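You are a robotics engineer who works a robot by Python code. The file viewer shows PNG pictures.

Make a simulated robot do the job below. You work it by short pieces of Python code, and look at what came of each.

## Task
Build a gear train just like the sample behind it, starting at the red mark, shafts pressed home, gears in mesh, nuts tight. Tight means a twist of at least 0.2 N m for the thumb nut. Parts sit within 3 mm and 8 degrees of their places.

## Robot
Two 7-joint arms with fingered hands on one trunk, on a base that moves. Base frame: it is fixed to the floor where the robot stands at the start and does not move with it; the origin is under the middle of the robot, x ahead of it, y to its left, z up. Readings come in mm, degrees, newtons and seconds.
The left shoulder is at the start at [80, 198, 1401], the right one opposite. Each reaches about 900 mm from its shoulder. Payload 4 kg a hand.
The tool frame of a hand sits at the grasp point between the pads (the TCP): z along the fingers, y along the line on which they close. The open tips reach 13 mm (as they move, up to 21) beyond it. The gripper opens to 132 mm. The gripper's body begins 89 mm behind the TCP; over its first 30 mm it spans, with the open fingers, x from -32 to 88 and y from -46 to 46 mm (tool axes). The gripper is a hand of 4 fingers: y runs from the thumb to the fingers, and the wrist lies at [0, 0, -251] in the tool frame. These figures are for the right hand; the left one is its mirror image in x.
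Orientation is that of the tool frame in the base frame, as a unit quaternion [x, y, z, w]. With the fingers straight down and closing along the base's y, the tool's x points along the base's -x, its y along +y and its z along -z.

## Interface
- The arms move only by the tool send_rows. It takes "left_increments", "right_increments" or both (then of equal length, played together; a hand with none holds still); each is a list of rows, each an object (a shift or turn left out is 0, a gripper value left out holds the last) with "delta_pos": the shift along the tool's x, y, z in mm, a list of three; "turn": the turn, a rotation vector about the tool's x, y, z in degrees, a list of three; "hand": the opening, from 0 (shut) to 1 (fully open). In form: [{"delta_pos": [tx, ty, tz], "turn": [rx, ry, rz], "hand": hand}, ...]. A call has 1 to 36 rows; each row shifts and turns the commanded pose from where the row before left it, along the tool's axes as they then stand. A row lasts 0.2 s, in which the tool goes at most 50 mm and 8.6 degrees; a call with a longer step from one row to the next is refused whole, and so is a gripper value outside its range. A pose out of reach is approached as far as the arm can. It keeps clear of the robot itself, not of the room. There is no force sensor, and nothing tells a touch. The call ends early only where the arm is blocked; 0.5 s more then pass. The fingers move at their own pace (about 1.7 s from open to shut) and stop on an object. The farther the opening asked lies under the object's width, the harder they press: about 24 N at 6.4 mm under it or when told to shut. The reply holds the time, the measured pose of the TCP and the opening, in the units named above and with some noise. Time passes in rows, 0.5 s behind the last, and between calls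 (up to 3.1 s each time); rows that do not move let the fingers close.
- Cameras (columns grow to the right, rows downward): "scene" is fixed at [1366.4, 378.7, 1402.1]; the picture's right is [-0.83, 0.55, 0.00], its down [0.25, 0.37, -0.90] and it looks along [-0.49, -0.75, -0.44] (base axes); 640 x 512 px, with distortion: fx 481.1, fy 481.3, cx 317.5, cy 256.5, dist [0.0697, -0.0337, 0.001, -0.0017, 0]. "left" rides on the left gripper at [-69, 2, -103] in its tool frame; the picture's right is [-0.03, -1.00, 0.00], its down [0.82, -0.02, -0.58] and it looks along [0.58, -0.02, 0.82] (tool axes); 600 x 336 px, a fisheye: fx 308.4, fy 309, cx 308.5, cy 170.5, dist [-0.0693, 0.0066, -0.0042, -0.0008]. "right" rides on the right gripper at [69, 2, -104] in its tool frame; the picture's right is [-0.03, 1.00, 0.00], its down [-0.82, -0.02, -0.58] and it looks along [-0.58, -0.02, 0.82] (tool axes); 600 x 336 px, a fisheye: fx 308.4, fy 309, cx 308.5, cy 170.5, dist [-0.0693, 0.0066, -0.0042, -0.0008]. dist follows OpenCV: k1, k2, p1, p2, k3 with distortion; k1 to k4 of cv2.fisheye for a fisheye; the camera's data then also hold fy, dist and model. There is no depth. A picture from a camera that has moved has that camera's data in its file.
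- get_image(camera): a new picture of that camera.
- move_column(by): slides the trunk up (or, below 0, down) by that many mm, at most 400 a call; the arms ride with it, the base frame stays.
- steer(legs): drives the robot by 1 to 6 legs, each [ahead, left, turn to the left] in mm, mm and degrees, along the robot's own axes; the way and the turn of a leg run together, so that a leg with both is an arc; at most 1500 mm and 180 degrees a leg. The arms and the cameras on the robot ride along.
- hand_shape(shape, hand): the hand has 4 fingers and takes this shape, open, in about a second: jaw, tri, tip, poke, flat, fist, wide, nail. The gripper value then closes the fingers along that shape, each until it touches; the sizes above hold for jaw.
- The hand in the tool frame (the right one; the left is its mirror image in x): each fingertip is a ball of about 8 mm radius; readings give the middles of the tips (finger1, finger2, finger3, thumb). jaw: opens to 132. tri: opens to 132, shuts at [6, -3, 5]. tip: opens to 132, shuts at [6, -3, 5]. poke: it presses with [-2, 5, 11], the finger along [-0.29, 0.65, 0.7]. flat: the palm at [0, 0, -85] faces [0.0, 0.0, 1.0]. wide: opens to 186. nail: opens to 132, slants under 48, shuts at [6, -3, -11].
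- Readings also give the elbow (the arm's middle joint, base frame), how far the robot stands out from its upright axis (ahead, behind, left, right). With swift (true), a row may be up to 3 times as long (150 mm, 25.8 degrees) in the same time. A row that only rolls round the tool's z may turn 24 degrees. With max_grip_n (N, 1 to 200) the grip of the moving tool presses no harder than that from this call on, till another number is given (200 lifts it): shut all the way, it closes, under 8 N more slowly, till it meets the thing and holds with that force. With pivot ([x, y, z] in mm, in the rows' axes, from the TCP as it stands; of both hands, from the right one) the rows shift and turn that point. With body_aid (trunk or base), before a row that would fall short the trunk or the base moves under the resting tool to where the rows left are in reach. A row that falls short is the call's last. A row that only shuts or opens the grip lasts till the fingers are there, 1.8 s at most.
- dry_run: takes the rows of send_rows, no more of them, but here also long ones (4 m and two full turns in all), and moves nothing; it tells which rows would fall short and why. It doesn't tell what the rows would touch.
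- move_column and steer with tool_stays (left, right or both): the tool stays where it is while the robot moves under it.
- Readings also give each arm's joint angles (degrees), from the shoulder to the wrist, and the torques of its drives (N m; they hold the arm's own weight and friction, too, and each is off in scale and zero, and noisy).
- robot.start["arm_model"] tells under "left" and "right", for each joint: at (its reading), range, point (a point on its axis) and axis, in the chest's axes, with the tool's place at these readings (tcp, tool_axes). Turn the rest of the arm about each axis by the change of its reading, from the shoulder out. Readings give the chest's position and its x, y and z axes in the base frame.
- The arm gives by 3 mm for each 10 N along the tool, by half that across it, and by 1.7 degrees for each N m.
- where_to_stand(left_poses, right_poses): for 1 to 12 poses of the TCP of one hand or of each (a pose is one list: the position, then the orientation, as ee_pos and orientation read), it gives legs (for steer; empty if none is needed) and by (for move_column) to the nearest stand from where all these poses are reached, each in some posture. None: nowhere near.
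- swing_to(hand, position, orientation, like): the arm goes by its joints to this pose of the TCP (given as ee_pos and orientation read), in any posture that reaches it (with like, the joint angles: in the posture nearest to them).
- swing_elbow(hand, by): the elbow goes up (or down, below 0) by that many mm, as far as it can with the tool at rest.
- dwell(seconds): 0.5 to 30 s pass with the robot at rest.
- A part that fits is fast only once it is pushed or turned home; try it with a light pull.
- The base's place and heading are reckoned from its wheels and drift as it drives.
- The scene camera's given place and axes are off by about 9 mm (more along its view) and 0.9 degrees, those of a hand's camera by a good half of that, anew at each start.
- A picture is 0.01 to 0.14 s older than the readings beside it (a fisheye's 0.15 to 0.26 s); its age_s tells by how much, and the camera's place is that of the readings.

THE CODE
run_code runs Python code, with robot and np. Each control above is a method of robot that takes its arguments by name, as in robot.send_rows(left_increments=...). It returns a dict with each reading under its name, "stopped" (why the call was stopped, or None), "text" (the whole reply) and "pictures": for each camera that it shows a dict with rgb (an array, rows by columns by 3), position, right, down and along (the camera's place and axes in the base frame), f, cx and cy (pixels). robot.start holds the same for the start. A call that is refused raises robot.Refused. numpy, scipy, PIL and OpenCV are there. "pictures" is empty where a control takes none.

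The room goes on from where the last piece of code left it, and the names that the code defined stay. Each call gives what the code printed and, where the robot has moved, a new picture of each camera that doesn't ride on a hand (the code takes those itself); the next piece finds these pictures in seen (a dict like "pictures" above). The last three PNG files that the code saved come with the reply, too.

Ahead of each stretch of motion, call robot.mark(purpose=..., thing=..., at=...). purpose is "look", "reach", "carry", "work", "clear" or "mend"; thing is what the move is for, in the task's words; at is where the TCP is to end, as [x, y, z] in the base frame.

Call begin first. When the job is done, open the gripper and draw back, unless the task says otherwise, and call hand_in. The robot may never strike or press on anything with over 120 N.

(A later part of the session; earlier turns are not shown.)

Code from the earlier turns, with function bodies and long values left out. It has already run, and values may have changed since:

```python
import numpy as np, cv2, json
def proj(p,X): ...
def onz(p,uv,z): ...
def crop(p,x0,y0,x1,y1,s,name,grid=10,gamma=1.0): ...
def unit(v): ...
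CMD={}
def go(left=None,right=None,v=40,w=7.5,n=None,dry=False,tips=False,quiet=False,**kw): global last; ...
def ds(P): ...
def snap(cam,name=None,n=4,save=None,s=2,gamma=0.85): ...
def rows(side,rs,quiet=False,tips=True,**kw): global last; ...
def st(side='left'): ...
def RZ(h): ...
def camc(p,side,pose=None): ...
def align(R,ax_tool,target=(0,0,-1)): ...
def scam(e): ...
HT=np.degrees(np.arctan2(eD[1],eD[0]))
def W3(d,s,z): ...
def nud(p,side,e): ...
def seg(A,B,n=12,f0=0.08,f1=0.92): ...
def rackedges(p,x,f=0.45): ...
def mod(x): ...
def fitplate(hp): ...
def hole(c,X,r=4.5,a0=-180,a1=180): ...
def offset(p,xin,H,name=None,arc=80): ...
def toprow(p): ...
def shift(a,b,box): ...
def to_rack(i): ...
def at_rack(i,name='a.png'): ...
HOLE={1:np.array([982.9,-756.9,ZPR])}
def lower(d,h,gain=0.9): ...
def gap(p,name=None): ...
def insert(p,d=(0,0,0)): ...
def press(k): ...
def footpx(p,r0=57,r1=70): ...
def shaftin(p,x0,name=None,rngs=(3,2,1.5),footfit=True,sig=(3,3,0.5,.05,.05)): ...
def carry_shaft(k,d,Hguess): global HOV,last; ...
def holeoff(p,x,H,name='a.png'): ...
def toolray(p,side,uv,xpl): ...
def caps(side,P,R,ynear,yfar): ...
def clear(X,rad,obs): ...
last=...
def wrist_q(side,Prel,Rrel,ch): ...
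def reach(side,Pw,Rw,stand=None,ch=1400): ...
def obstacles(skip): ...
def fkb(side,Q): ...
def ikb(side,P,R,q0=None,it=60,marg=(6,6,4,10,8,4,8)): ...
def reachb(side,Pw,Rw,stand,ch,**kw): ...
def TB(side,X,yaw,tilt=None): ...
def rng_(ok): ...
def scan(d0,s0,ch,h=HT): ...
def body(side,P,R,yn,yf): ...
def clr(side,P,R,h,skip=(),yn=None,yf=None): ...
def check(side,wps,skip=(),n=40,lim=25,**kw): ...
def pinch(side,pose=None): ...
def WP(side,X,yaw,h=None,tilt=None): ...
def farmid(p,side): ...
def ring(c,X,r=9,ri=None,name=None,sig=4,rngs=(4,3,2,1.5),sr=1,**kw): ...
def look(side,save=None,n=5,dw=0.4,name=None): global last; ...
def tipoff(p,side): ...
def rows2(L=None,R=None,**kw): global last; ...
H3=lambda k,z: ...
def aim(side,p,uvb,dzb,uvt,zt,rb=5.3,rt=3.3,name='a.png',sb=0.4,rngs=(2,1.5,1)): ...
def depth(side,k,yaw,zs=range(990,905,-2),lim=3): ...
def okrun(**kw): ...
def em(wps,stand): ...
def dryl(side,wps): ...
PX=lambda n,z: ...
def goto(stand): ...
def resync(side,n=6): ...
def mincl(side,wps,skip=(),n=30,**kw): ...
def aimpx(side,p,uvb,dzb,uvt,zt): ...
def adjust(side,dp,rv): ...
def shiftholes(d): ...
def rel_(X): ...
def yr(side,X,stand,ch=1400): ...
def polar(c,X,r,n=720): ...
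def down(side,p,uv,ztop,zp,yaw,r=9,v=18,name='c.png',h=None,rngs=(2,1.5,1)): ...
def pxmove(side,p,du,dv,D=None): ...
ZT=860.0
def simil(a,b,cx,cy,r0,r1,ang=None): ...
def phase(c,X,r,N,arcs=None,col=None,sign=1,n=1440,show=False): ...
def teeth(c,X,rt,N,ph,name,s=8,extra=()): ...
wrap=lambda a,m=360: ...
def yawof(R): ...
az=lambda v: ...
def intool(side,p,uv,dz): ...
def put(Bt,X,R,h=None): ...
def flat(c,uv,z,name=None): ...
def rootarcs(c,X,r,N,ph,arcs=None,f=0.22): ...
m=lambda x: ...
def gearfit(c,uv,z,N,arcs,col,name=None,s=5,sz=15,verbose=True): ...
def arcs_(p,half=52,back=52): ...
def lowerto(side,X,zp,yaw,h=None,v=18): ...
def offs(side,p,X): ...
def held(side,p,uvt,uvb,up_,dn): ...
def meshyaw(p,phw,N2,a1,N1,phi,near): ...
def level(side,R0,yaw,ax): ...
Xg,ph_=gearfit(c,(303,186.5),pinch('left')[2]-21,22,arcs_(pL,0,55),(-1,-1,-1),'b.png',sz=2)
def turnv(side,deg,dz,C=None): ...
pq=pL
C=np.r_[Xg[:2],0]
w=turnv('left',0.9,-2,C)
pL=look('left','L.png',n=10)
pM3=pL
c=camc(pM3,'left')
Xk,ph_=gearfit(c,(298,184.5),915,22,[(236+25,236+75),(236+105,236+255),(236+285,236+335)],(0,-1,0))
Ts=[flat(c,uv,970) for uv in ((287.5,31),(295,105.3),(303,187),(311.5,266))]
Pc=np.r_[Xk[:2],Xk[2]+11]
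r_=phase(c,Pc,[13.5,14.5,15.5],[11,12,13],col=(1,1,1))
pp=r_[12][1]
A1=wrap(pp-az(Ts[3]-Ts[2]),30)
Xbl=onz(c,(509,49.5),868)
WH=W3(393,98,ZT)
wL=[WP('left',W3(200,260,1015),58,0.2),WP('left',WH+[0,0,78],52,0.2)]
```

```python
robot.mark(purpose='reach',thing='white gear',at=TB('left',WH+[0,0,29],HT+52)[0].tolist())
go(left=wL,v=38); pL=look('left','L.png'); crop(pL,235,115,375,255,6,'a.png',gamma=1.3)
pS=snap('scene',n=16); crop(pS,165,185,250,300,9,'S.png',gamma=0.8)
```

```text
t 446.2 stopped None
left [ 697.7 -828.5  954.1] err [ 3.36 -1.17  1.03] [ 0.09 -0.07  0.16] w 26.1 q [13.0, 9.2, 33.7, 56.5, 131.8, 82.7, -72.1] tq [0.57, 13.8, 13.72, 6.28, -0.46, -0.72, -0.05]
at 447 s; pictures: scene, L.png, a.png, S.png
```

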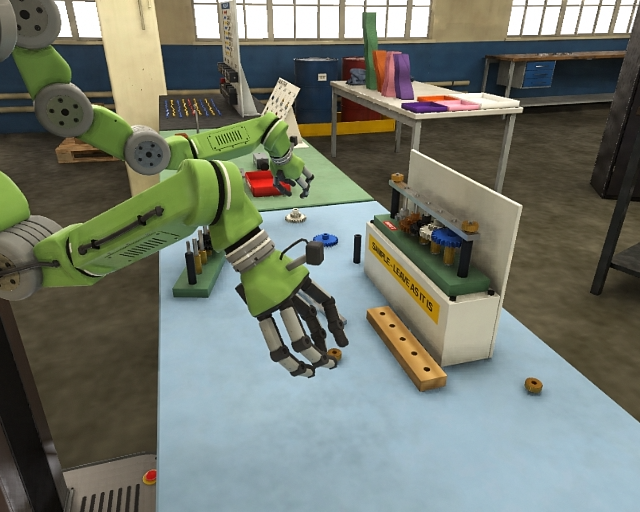

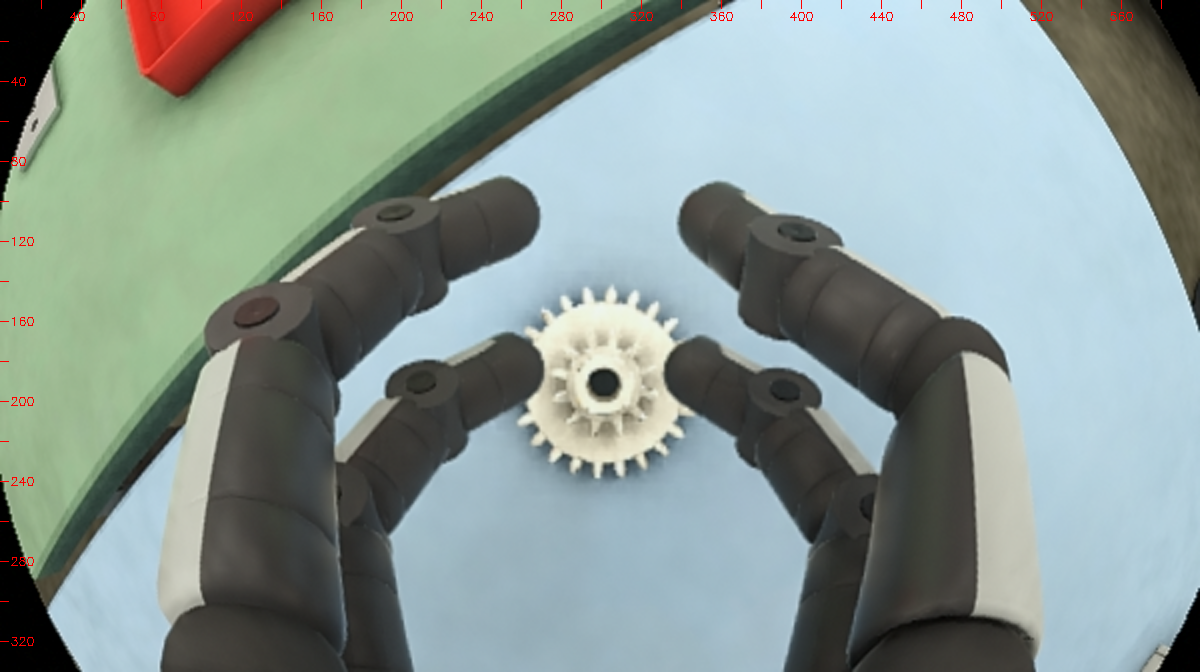

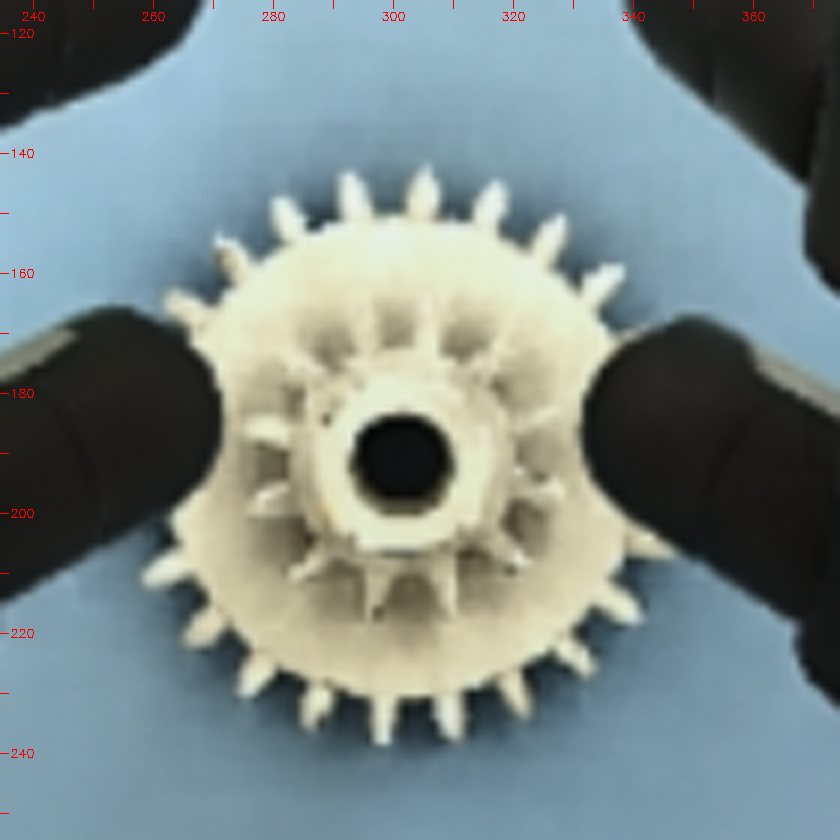

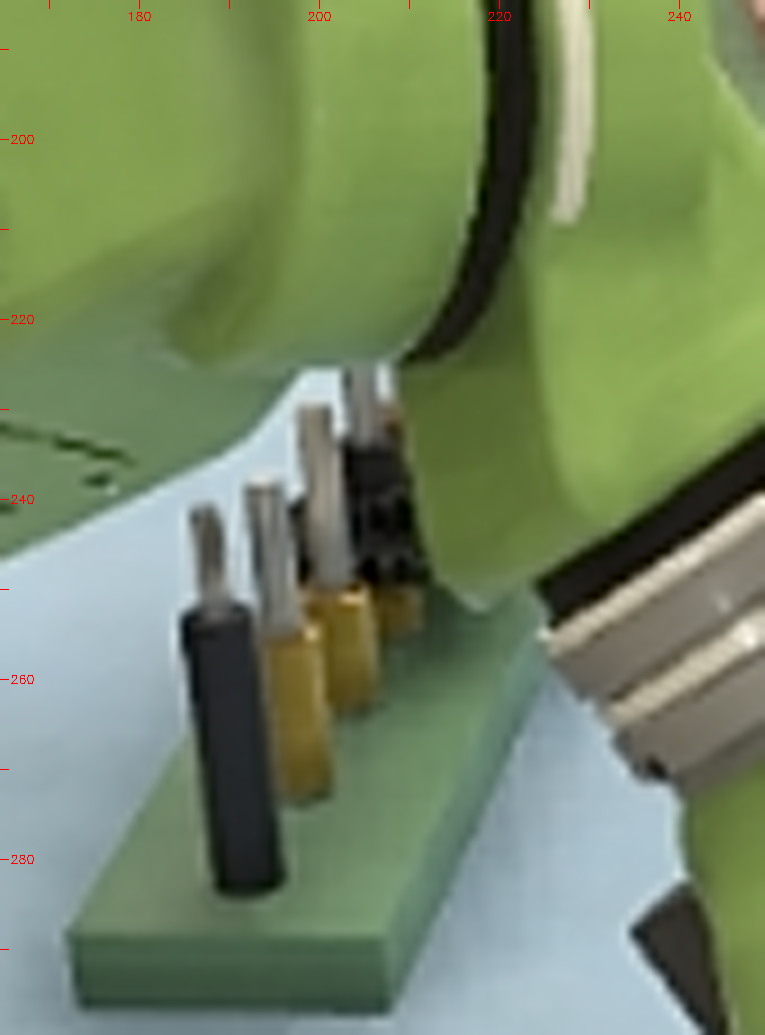

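```python
c=camc(pL,'left'); X,ph_=gearfit(c,(301.7,190.5),869,24,arcs_(pL,55,60),(1,0,-0.5))
print(phase(c,X,[28,29,30],range(22,27),arcs=arcs_(pL,55,60),col=(1,0,0)),phase(c,X+[0,0,11],[13.5,14.5,15.5],range(11,15),col=(1,1,1)))
st('left'); lowerto('left',X,888.3,52,0.2)
pL=look('left'); c=camc(pL,'left'); X,ph_=gearfit(c,proj(c,X),X[2],24,arcs_(pL),(1,0,-0.5),'a.png'); off=offs('left',pL,X); st('left'); print(farmid(pL,'left')[0])
```

```text
gear [ 706.14 -819.57  870.32] D 202.6 phase 2.71 sd [0.11 0.12 0.53] rms 0.19
{22: (np.float64(135.1), -0.34), 23: (np.float64(19.6), 2.56), 24: (np.float64(232.6), 2.66), 25: (np.float64(19.0), 5.48), 26: (np.float64(143.4), 5.12)} {11: (np.float64(31.5), -2.54), 12: (np.float64(127.6), -5.09), 13: (np.float64(8.7), 4.32), 14: (np.float64(13.2), 7.29)}
t 446.7 cam-tool [ 697.15 -827.65  952.17] rd-cmd [ 3.06 -1.07  0.63] tq [0.27, 12.63, 14.1, 6.76] w 26.1 tipz [5.6, 4.7, 4.5, 5.6] ch 1403.1
t 448.2 stopped None
left [ 698.9 -825.   903. ] err [ 1.47  0.56 -0.37] [ 0.09 -0.07  0.16] w 26.1 q [12.7, 11.3, 27.6, 52.9, 133.2, 74.3, -65.2] tq [0.52, 12.69, 13.93, 7.11, -0.41, -0.62, -0.07]
gear [ 706.99 -819.53  869.11] D 154.2 phase 2.72 sd [0.1  0.11 0.36] rms 0.26
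off [0.85 0.04] fwd -0.71 lat 0.46 depth 19.2
t 448.7 cam-tool [ 700.17 -826.42  904.17] rd-cmd [ 1.37 -0.44  0.03] tq [0.42, 13.06, 13.51, 6.58] w 26.1 tipz [5.6, 4.7, 4.5, 5.6] ch 1403.1
[301.88 185.81]
at 449 s; pictures: scene, a.png
```

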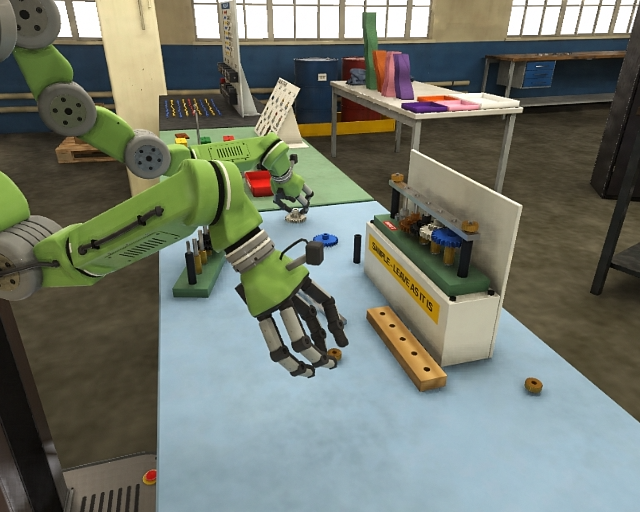

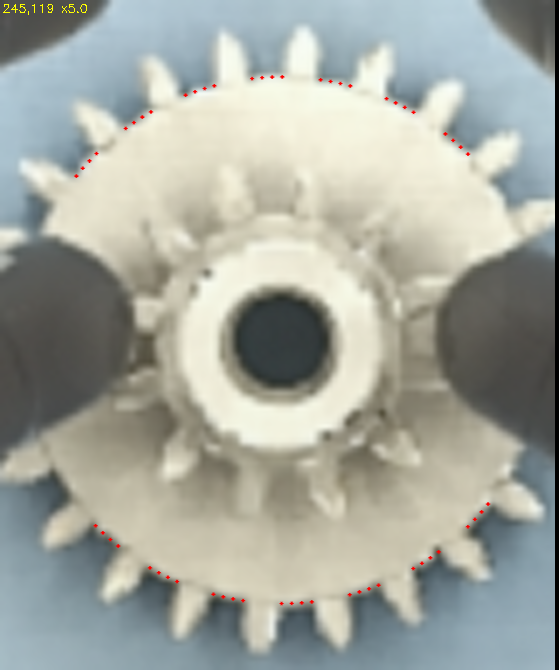

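```python
pa=pL
rows('left',[(np.r_[off*0.95,0.1],None),(None,0.0),(None,None),(None,None)],max_grip_n=10)
robot.mark(purpose='carry',thing='white gear',at=TB('left',H3(4,946),HT+68)[0].tolist())
rows('left',[([0,0,z],None) for z in (3,6,8,8)],quiet=True)
p1=look('left',dw=0); p2=look('left',dw=0.6); crop(p2,230,115,380,255,6,'b.png',gamma=1.2); print(last['left_fingertips'])
for p in (p1,p2):
    c=camc(p,'left'); Xg,ph_=gearfit(c,(302,185),pinch('left',p['cmd'])[2]-20,24,arcs_(p,0,55),(1,0,-0.5),sz=2)
print(simil(p1,p2,301,185,12,50))
```

```text
t 450.6 stopped None
left [ 699.9 -825.8  903.3] err [ 1.67 -0.28 -0.17] [ 0.09 -0.07  0.16] w 3.1 q [12.7, 11.1, 27.7, 53.1, 133.2, 74.4, -65.4] tq [0.03, 13.16, 12.95, 6.22, -0.44, -0.45, 0.01]
  tips tri [[-17.4, 6.1, 5.2], [18.0, 17.6, 4.1], [17.7, -14.3, 5.1], [-19.4, -5.2, 5.0]]
[[-17.4, 6.1, 5.2], [17.8, 18.8, 4.5], [18.2, -13.0, 3.9], [-18.2, -5.6, 4.7]]
gear [ 706.3  -819.68  893.59] D 154.8 phase 2.45 sd [0.25 0.24 1.33] rms 0.36
gear [ 706.72 -820.31  893.75] D 154.6 phase 3.8 sd [0.26 0.19 1.28] rms 0.37
scale 1.0015 turn 0.0 shift 0.05 0.09 rms 0.17
at 453 s; pictures: scene, b.png
```

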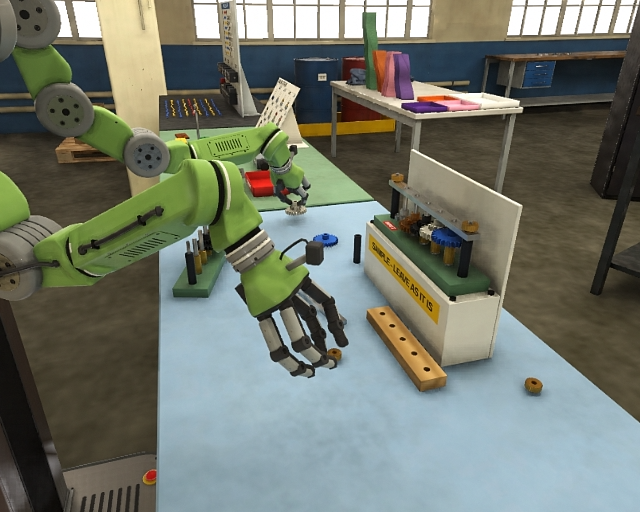

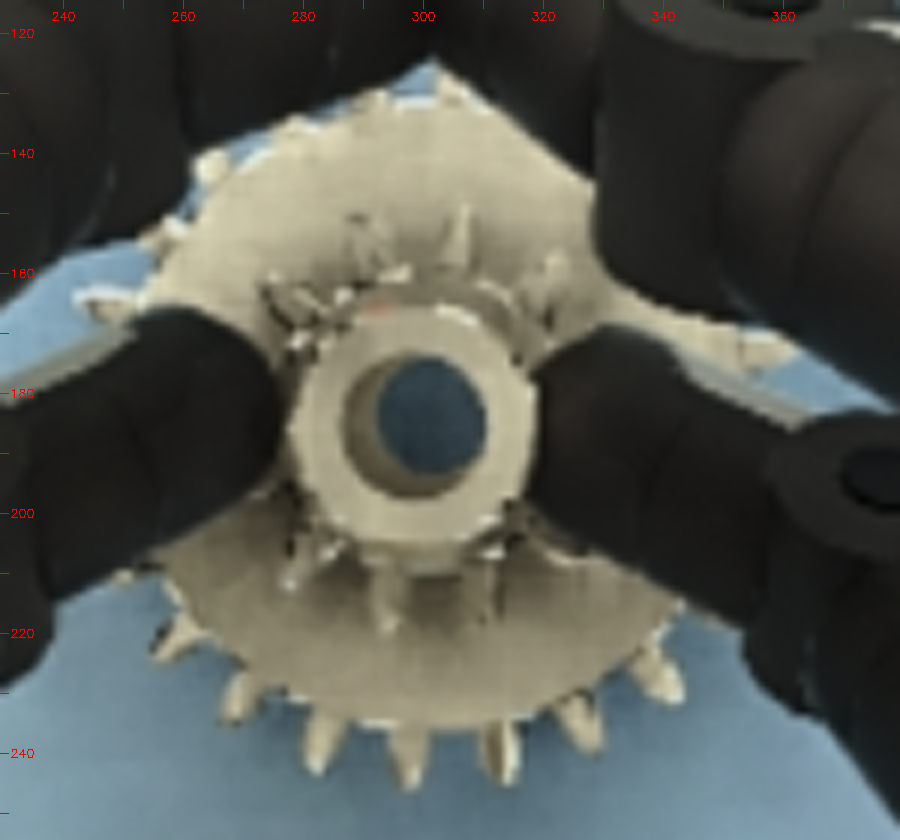

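```python
def wheelphase(side,p,Bt,ax,N,col,zw=10,back=50,name=None):
    """phase of the held wheel, as it would be once levelled"""
    P,R=p['cmd']; c=camc(p,side); Cw=P+R@(Bt-zw*ax); L=align(R,ax)@R.T
    c2=dict(c); c2['position']=Cw+L@(c['position']-Cw)
    for k in ('right','down','along'): c2[k]=L@c[k]
    rr=1.25*N-3.4; ph_=phase(c2,Cw,[rr+1.5,rr+2.5,rr+3.5],N,arcs=arcs_(p,0,back),col=col)[N][1]
    if name: teeth(c2,Cw,rr+5.5,N,ph_,name,s=6)
    return ph_
Bt,ax=held('left',p2,(298.4,185.3),(302.2,183.6),5.5,29.5)
ph_=wheelphase('left',p2,Bt,ax,24,(1,0,-0.5),name='c.png'); print(ph_)
Y=meshyaw(p2,ph_,24,A1,12,56.25,66); Rn=level('left',p2['cmd'][1],Y,ax); print(Y,wrap(yawof(Rn)-HT))
wL=[WP('left',W3(330,170,975),55),WP('left',W3(180,320,1030),62),put(Bt,H3(4,992),Rn)]
check('left',wL,yn=6,yf=18); check('left',wL+[put(Bt,H3(4,915),Rn)],skip=(4,),yn=6,yf=18,n=80); ok=okrun(left=wL+[put(Bt,H3(4,915),Rn)],v=28,w=6); print(ok or okrun.why)
```

```text
lean 2.9
3.29
68.4132533325132 71.5316824741924
left clear {}
left clear {3: (2.5, 79)}
True
at 453 s; pictures: scene, c.png
```

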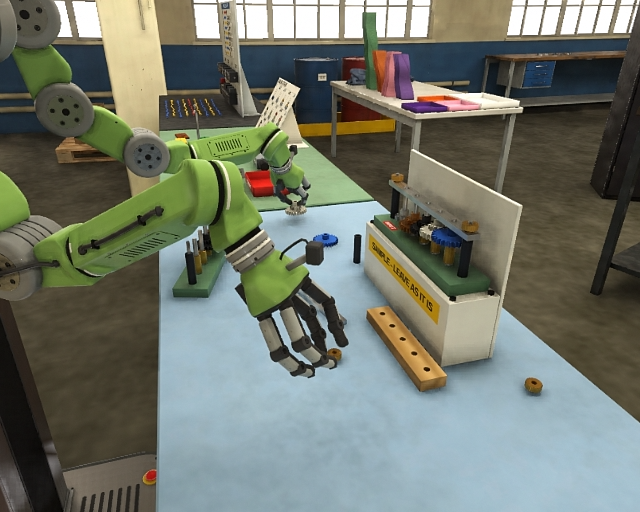

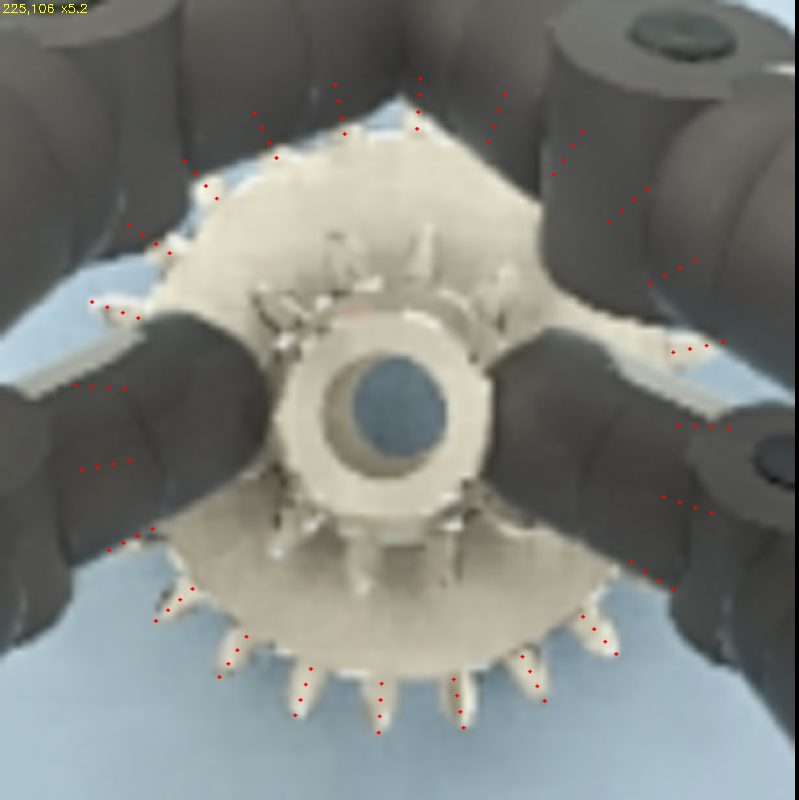

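```python
go(left=wL,v=28,w=6); pL=look('left','L.png'); crop(pL,260,145,345,228,10,'a.png',gamma=1.0); print(simil(p2,pL,301,185,12,40),last['left_fingertips'])
```

```text
t 456.6 stopped None
left [1053.6 -650.4 1035.9] err [ 1.66 -0.1  -0.33] [-0.06 -0.03 -0.07] w 3.9 q [-40.0, -52.4, 83.5, 77.1, 69.8, 161.1, -69.4] tq [0.54, 2.92, 12.3, 6.18, -0.72, -0.72, -0.08]
scale 0.9897 turn 1.6 shift -0.82 -4.79 rms 0.62 [[-17.4, 6.1, 5.2], [18.3, 15.7, 4.1], [18.4, -11.9, 3.9], [-18.2, -5.6, 4.7]]
at 457 s; pictures: scene, L.png, a.png
```

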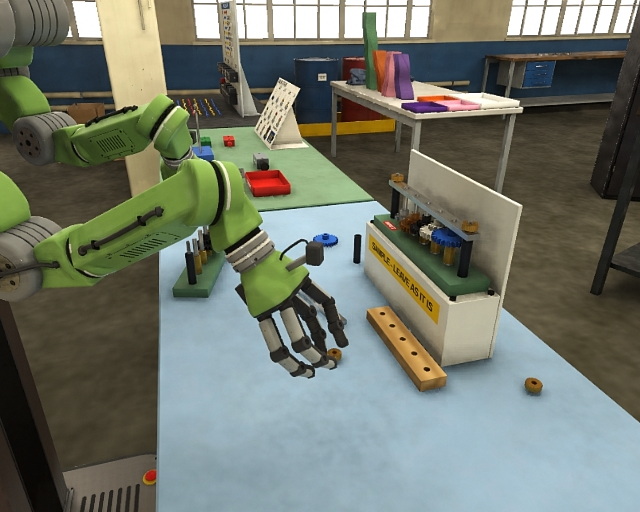

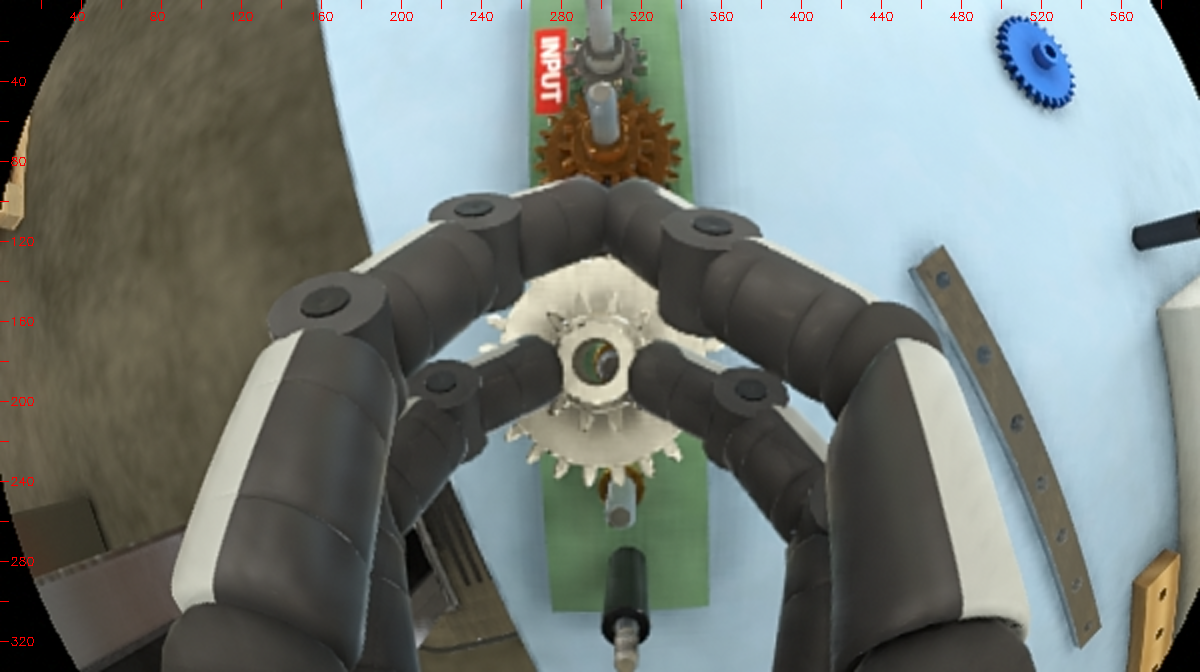

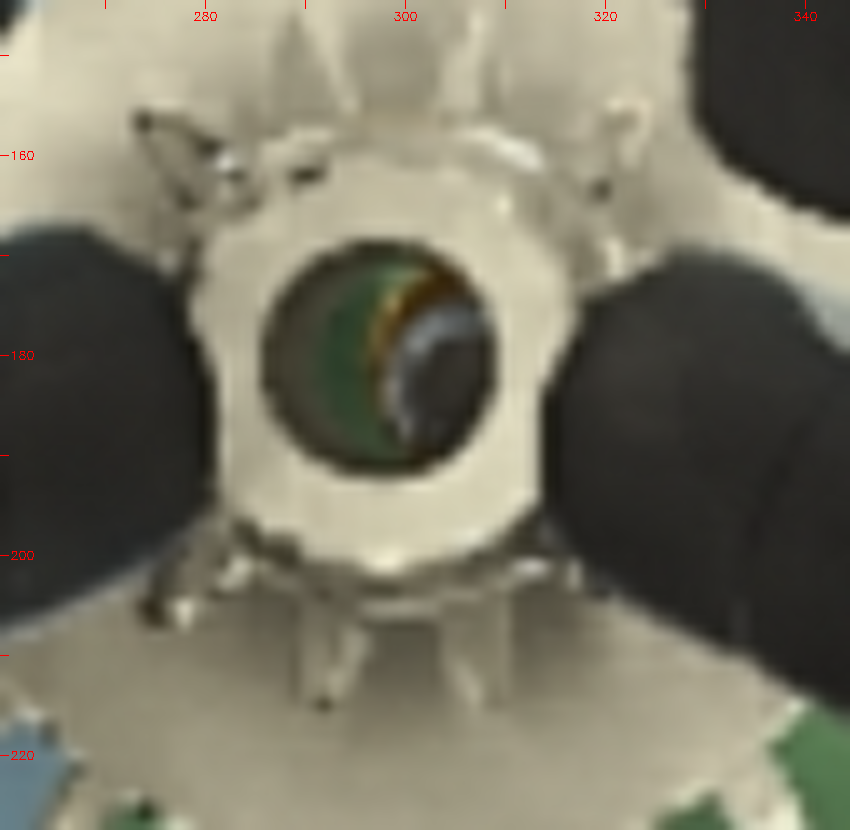

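```python
c=camc(pL,'left'); Bt,ax=held('left',pL,(297.4,180.3),(301,180.5),3,32)
T4=onz(c,(307,183.3),970); T5=onz(c,(309.5,257.5),970); T2_=onz(c,(300.5,47),970); phi=az(T5-T2_); print(T4,HOLE[4],phi,(T5*47.5*0+ (T5*90+T2_*47.5)/137.5))
ph_=wheelphase('left',pL,Bt,ax,24,(1,0,-0.3),name='c.png'); y0=wrap(yawof(pL['cmd'][1])-HT)
Y=meshyaw(pL,ph_,24,A1,12,phi,y0); print(ph_,Y-y0); Rn=level('left',pL['cmd'][1],Y,ax)
go(left=[put(Bt,np.r_[T4[:2],974.5],Rn)],v=9,n=4)
pL=look('left',dw=0); crop(pL,260,145,345,228,10,'a.png',gamma=0.8)
```

```text
lean 0.8
[1058.8  -641.44  970.  ] [1060.17 -642.79  879.  ] 55.88271755109896 [1059.02 -641.97  970.  ]
2.32 2.0159708836121695
t 458.4 stopped None
left [1053.1 -647.2 1022.4] err [ 1.42 -0.08  1.04] [ 0.1   0.18 -0.28] w 3.9 q [-40.3, -50.8, 81.9, 74.6, 72.8, 158.0, -63.0] tq [-0.19, 3.35, 11.96, 5.68, -0.85, -0.47, -0.05]
at 458 s; pictures: scene, c.png, a.png
```

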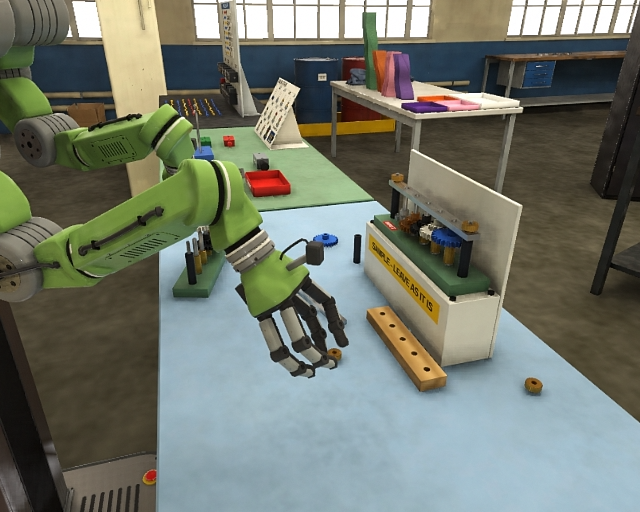

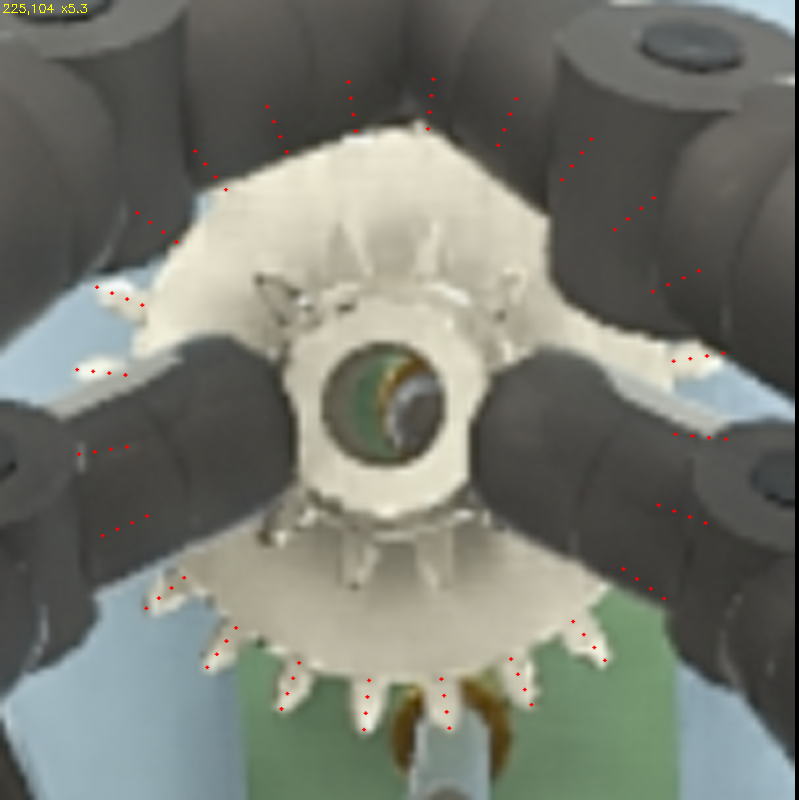

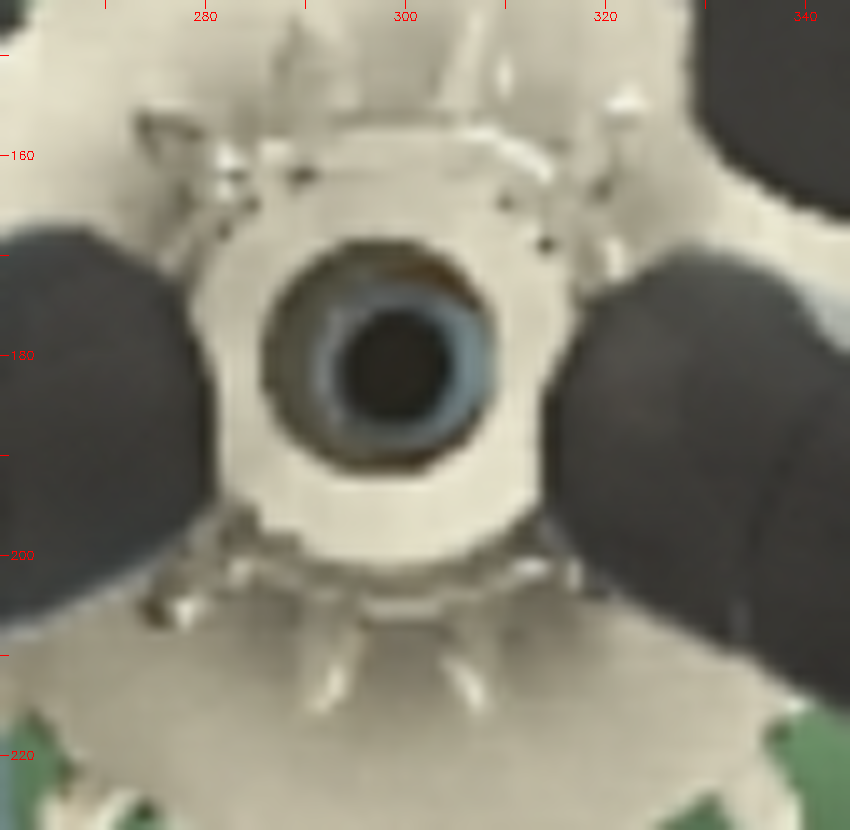

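```python
d=aimpx('left',pL,(300.6,180.4),32,(299,181),970.5)
rows('left',[([*(d*0.9),-2],None)]+[([0,0,-z],None) for z in (4,6,8,10,8,4,2)],tips=True)
pL=look('left','L.png'); crop(pL,215,45,385,275,4,'a.png',gamma=0.8); st('left')
c=camc(pL,'left'); Xg,ph_=gearfit(c,(300,180.5),pinch('left')[2]-22,24,arcs_(pL,0,55),(1,0,0),'b.png',sz=2)
ph2=wheelphase('left',pL,Bt,ax,24,(1,0,0)); y0=wrap(yawof(pL['cmd'][1])-HT); print('turn needed',meshyaw(pL,ph_,24,A1,12,phi,y0)-y0,meshyaw(pL,ph2,24,A1,12,phi,y0)-y0)
```

```text
shift [ 1.06 -0.34]
t 460.2 stopped None
left [1053.8 -646.9  977.9] err [1.16 0.53 0.54] [ 0.1   0.18 -0.28] w 3.9 q [-40.5, -44.0, 68.4, 78.1, 79.6, 151.3, -54.9] tq [0.29, 4.41, 11.65, 5.88, -0.73, -0.65, 0.0]
  tips tri [[-17.4, 6.1, 5.2], [18.0, 15.6, 4.3], [18.4, -11.9, 3.9], [-18.2, -5.6, 4.7]]
t 460.7 cam-tool [1054.75 -647.12  977.14] rd-cmd [1.26 0.53 0.64] tq [0.24, 3.94, 12.07, 6.02] w 3.9 tipz [5.2, 4.3, 3.9, 4.7] ch 1405.9
gear [1059.95 -641.99  941.05] D 156.3 phase 4.32 sd [0.25 0.23 1.31] rms 0.34
turn needed 0.015970883612169473 0.6059708836121445
at 461 s; pictures: scene, L.png, a.png, b.png
```

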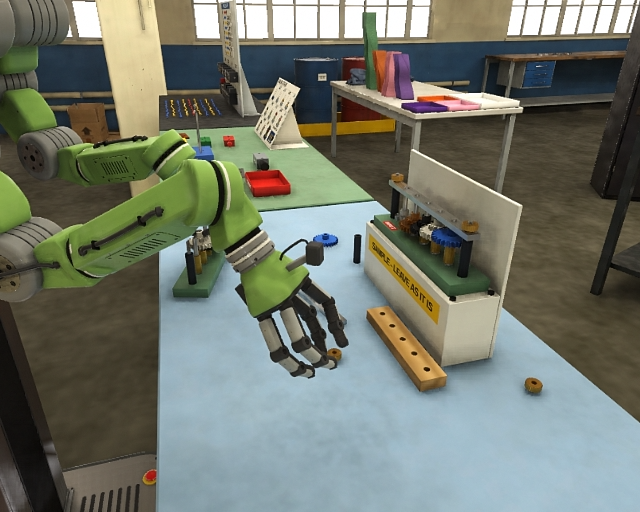

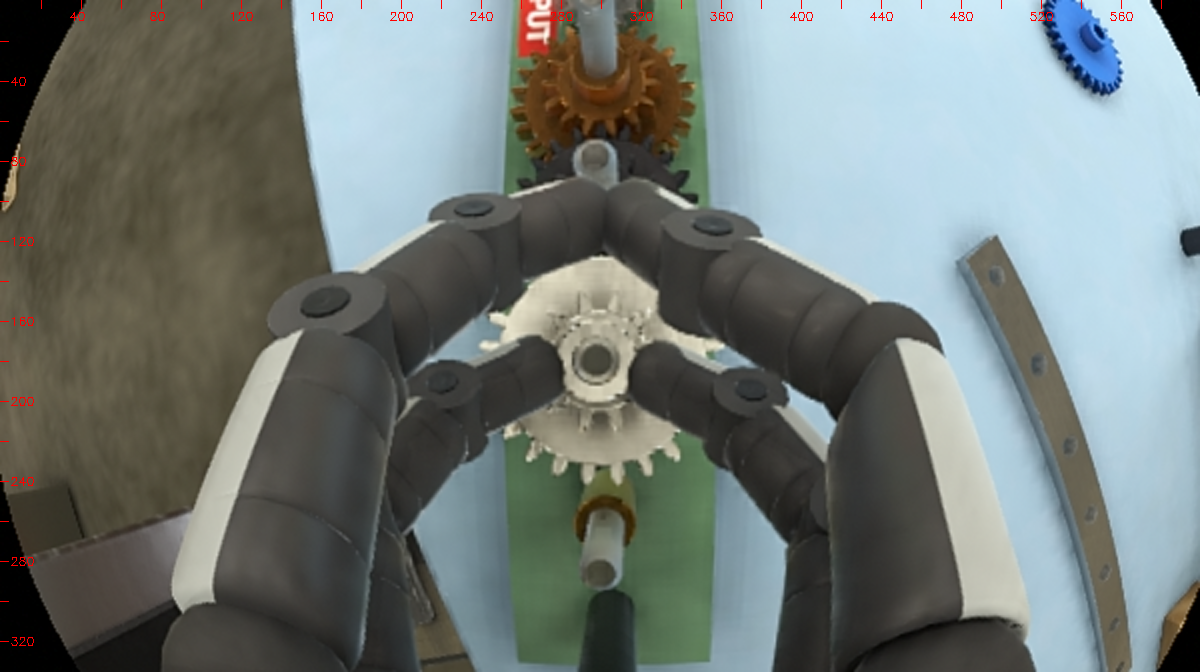

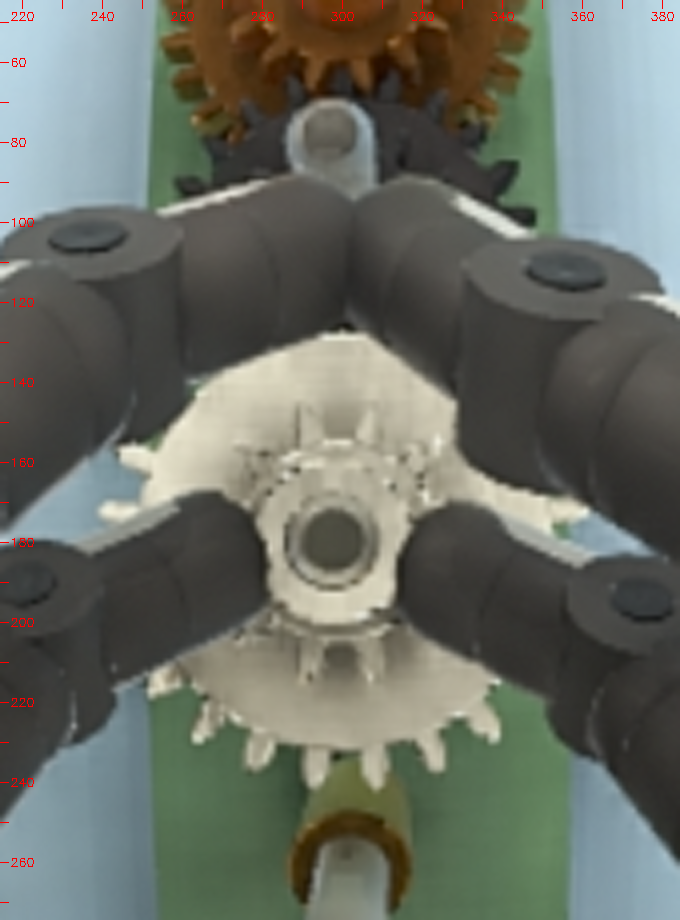

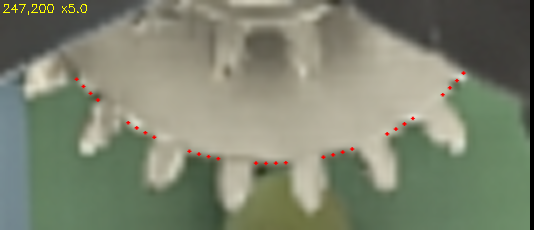

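```python
pq=pL
rows('left',[([0,0,-z],None) for z in (3,3,3,3)],tips=True)
pL=look('left'); crop(pL,215,25,385,275,4,'a.png',gamma=0.8); print(simil(pq,pL,299,181,22,50)); st('left')
```

```text
t 461.9 stopped None
left [1054.4 -647.2  965.3] err [ 1.76  0.23 -0.06] [ 0.18  0.1  -0.16] w 3.9 q [-40.4, -42.4, 65.2, 78.8, 81.6, 149.2, -52.6] tq [0.57, 4.19, 10.98, 6.3, -0.75, -0.6, 0.06]
  tips tri [[-17.4, 6.1, 5.2], [18.0, 15.6, 4.3], [18.4, -11.9, 3.9], [-18.2, -5.6, 4.7]]
scale 0.9986 turn 0.1 shift 0.06 -0.18 rms 0.20
t 462.4 cam-tool [1054.74 -647.63  966.06] rd-cmd [1.76 0.23 0.04] tq [0.36, 3.63, 11.38, 5.74] w 3.9 tipz [5.2, 4.3, 3.9, 4.7] ch 1405.9
at 462 s; pictures: scene, a.png
```

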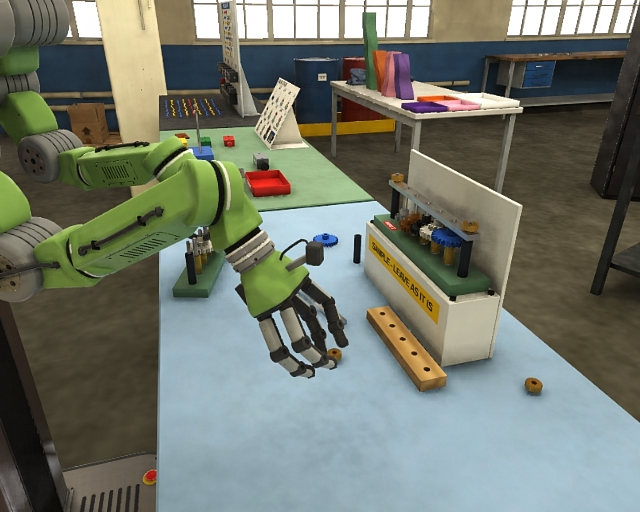

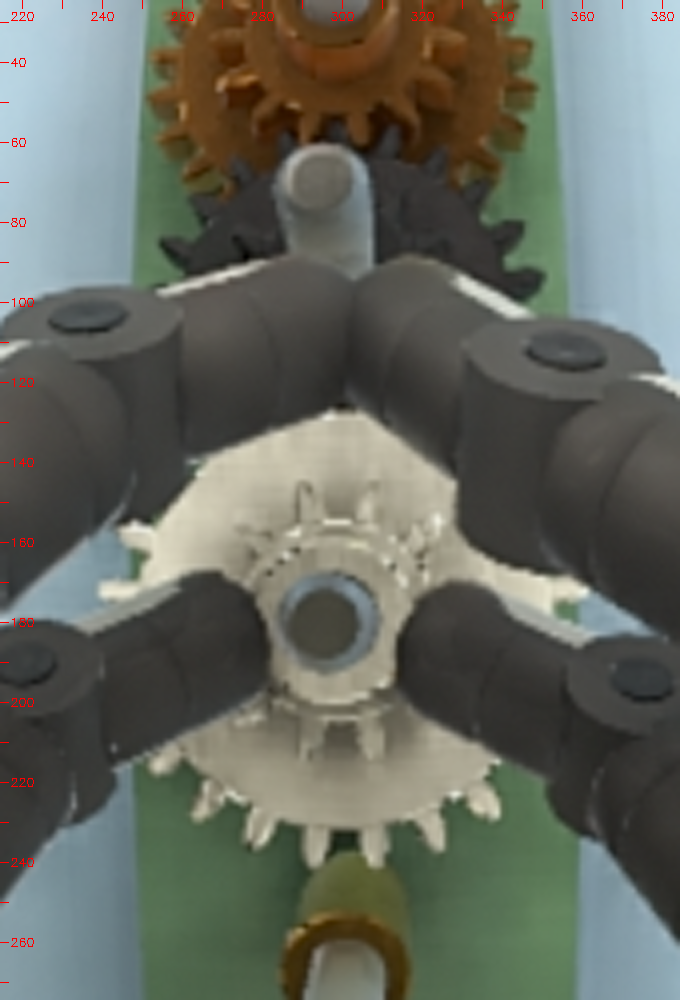

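```python
robot.mark(purpose='clear',thing='white gear',at=(CMD['left'][0]+[0,0,48]).tolist())
rows('left',[(None,0.24),([0,0,10],None),([0,0,20],None),([0,0,18],None)],quiet=True)
pL=look('left','L.png',n=10); crop(pL,235,70,375,260,5,'a.png',gamma=0.7); pM4=pL
```

```text
at 465 s; pictures: scene, L.png, a.png
```

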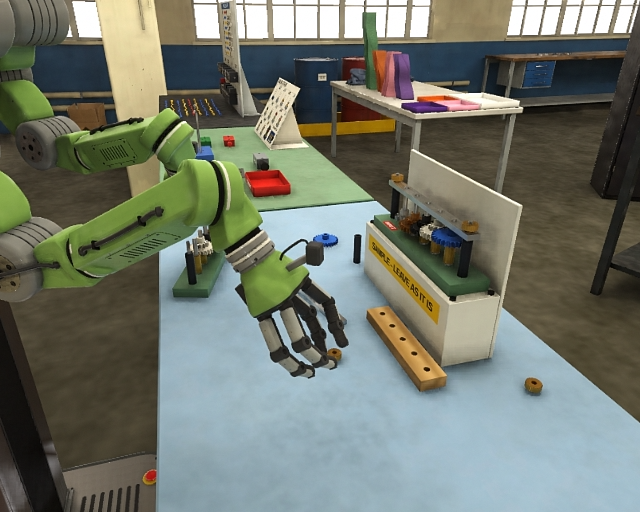

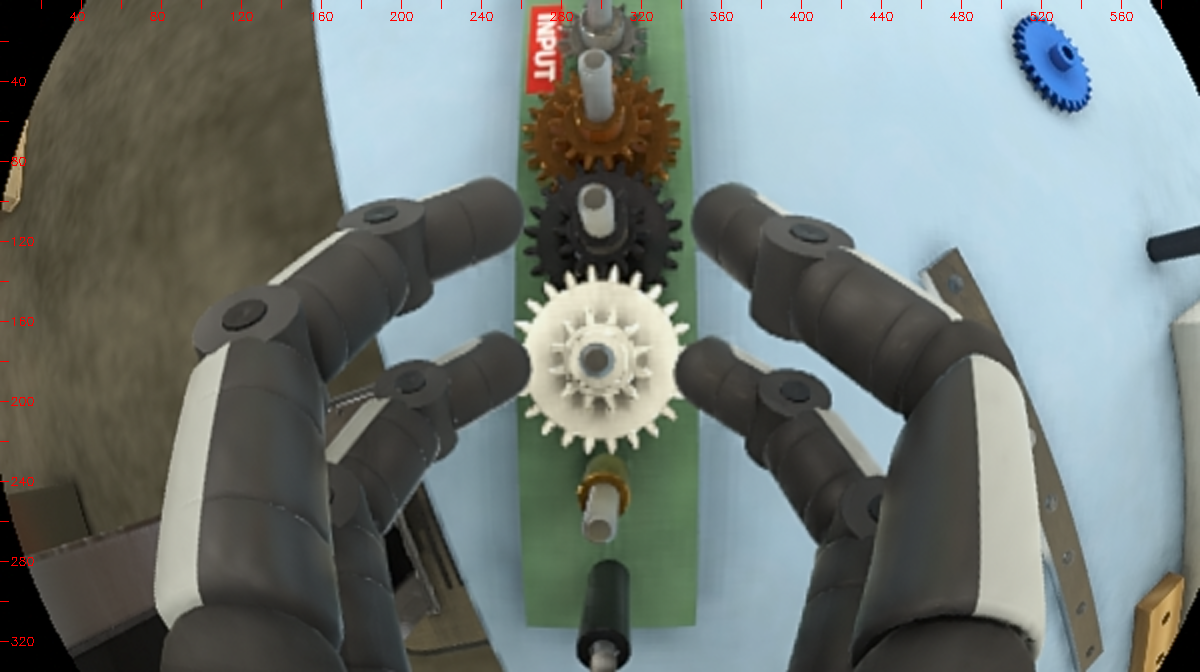

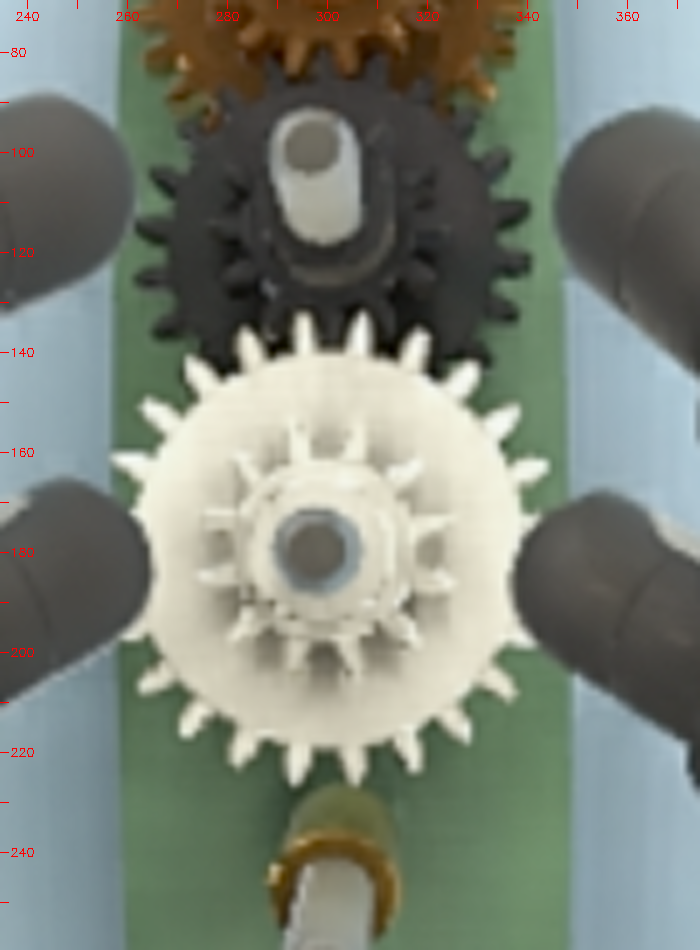

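```python
c=camc(pM4,'left')
Xk,ph_=gearfit(c,(300.2,179.5),927,24,[(236-65,236+65),(236+120,236+240)],(1,0,0))
Ts=[flat(c,uv,970) for uv in ((297.3,31),(296.8,98.7),(297.8,179.6),(299,265))]; print([np.linalg.norm(Ts[i+1]-Ts[i]).round(2) for i in range(3)],az(Ts[3]-Ts[2]),az(Ts[3]-Ts[0]),Ts[2],Ts[3])
Pc=np.r_[Xk[:2],Xk[2]+11]; r_=phase(c,Pc,[13.5,14.5,15.5],[12],col=(1,1,1)); pp=r_[12][1]; teeth(c,Pc,17.5,12,pp,'a.png',s=10)
A1=wrap(pp-az(Ts[3]-Ts[2]),30); print('a1',A1)
dR_=unit(np.r_[np.cos(np.radians(56.25)),np.sin(np.radians(56.25)),0]); H4=np.r_[Ts[2][:2],881]
for k,o in (('A',-185),(1,-137.5),(2,-90),(3,-45),(4,0),(5,47.5),('B',95)): HOLE[k]=H4+o*dR_
BL=W3(427,280,ZT)
wL=[WP('left',W3(220,340,1012),58,0.2),WP('left',BL+[0,0,68],44,0.2)]
ok=okrun(left=wL+[WP('left',BL+[0,0,17],44)],v=38); print(ok or okrun.why[:170]); check('left',wL+[WP('left',BL+[0,0,17],44)])
if ok:
    robot.mark(purpose='reach',thing='blue gear',at=TB('left',BL+[0,0,18],HT+44)[0].tolist())
    go(left=wL,v=38); pL=look('left','L.png')
```

```text
gear [1061.19 -643.65  927.27] D 206.1 phase 2.06 sd [0.11 0.09 0.53] rms 0.20
[np.float64(43.13), np.float64(45.24), np.float64(46.08)] 56.76630635142799 56.19416196633737 [1061.55 -642.8   970.  ] [1086.81 -604.25  970.  ]
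a1 12.663693648572007
True
left clear {'table': (9.0, 39)}
t 467.4 stopped None
left [ 714.2 -643.2  943.5] err [ 2.91 -1.44  0.43] [-0.17 -0.16  0.07] w 26.7 q [-7.1, 11.4, 34.7, 49.2, 124.7, 85.1, -59.8] tq [0.23, 13.9, 13.73, 6.19, -0.55, -0.61, -0.02]
at 468 s; pictures: scene, a.png, L.png
```

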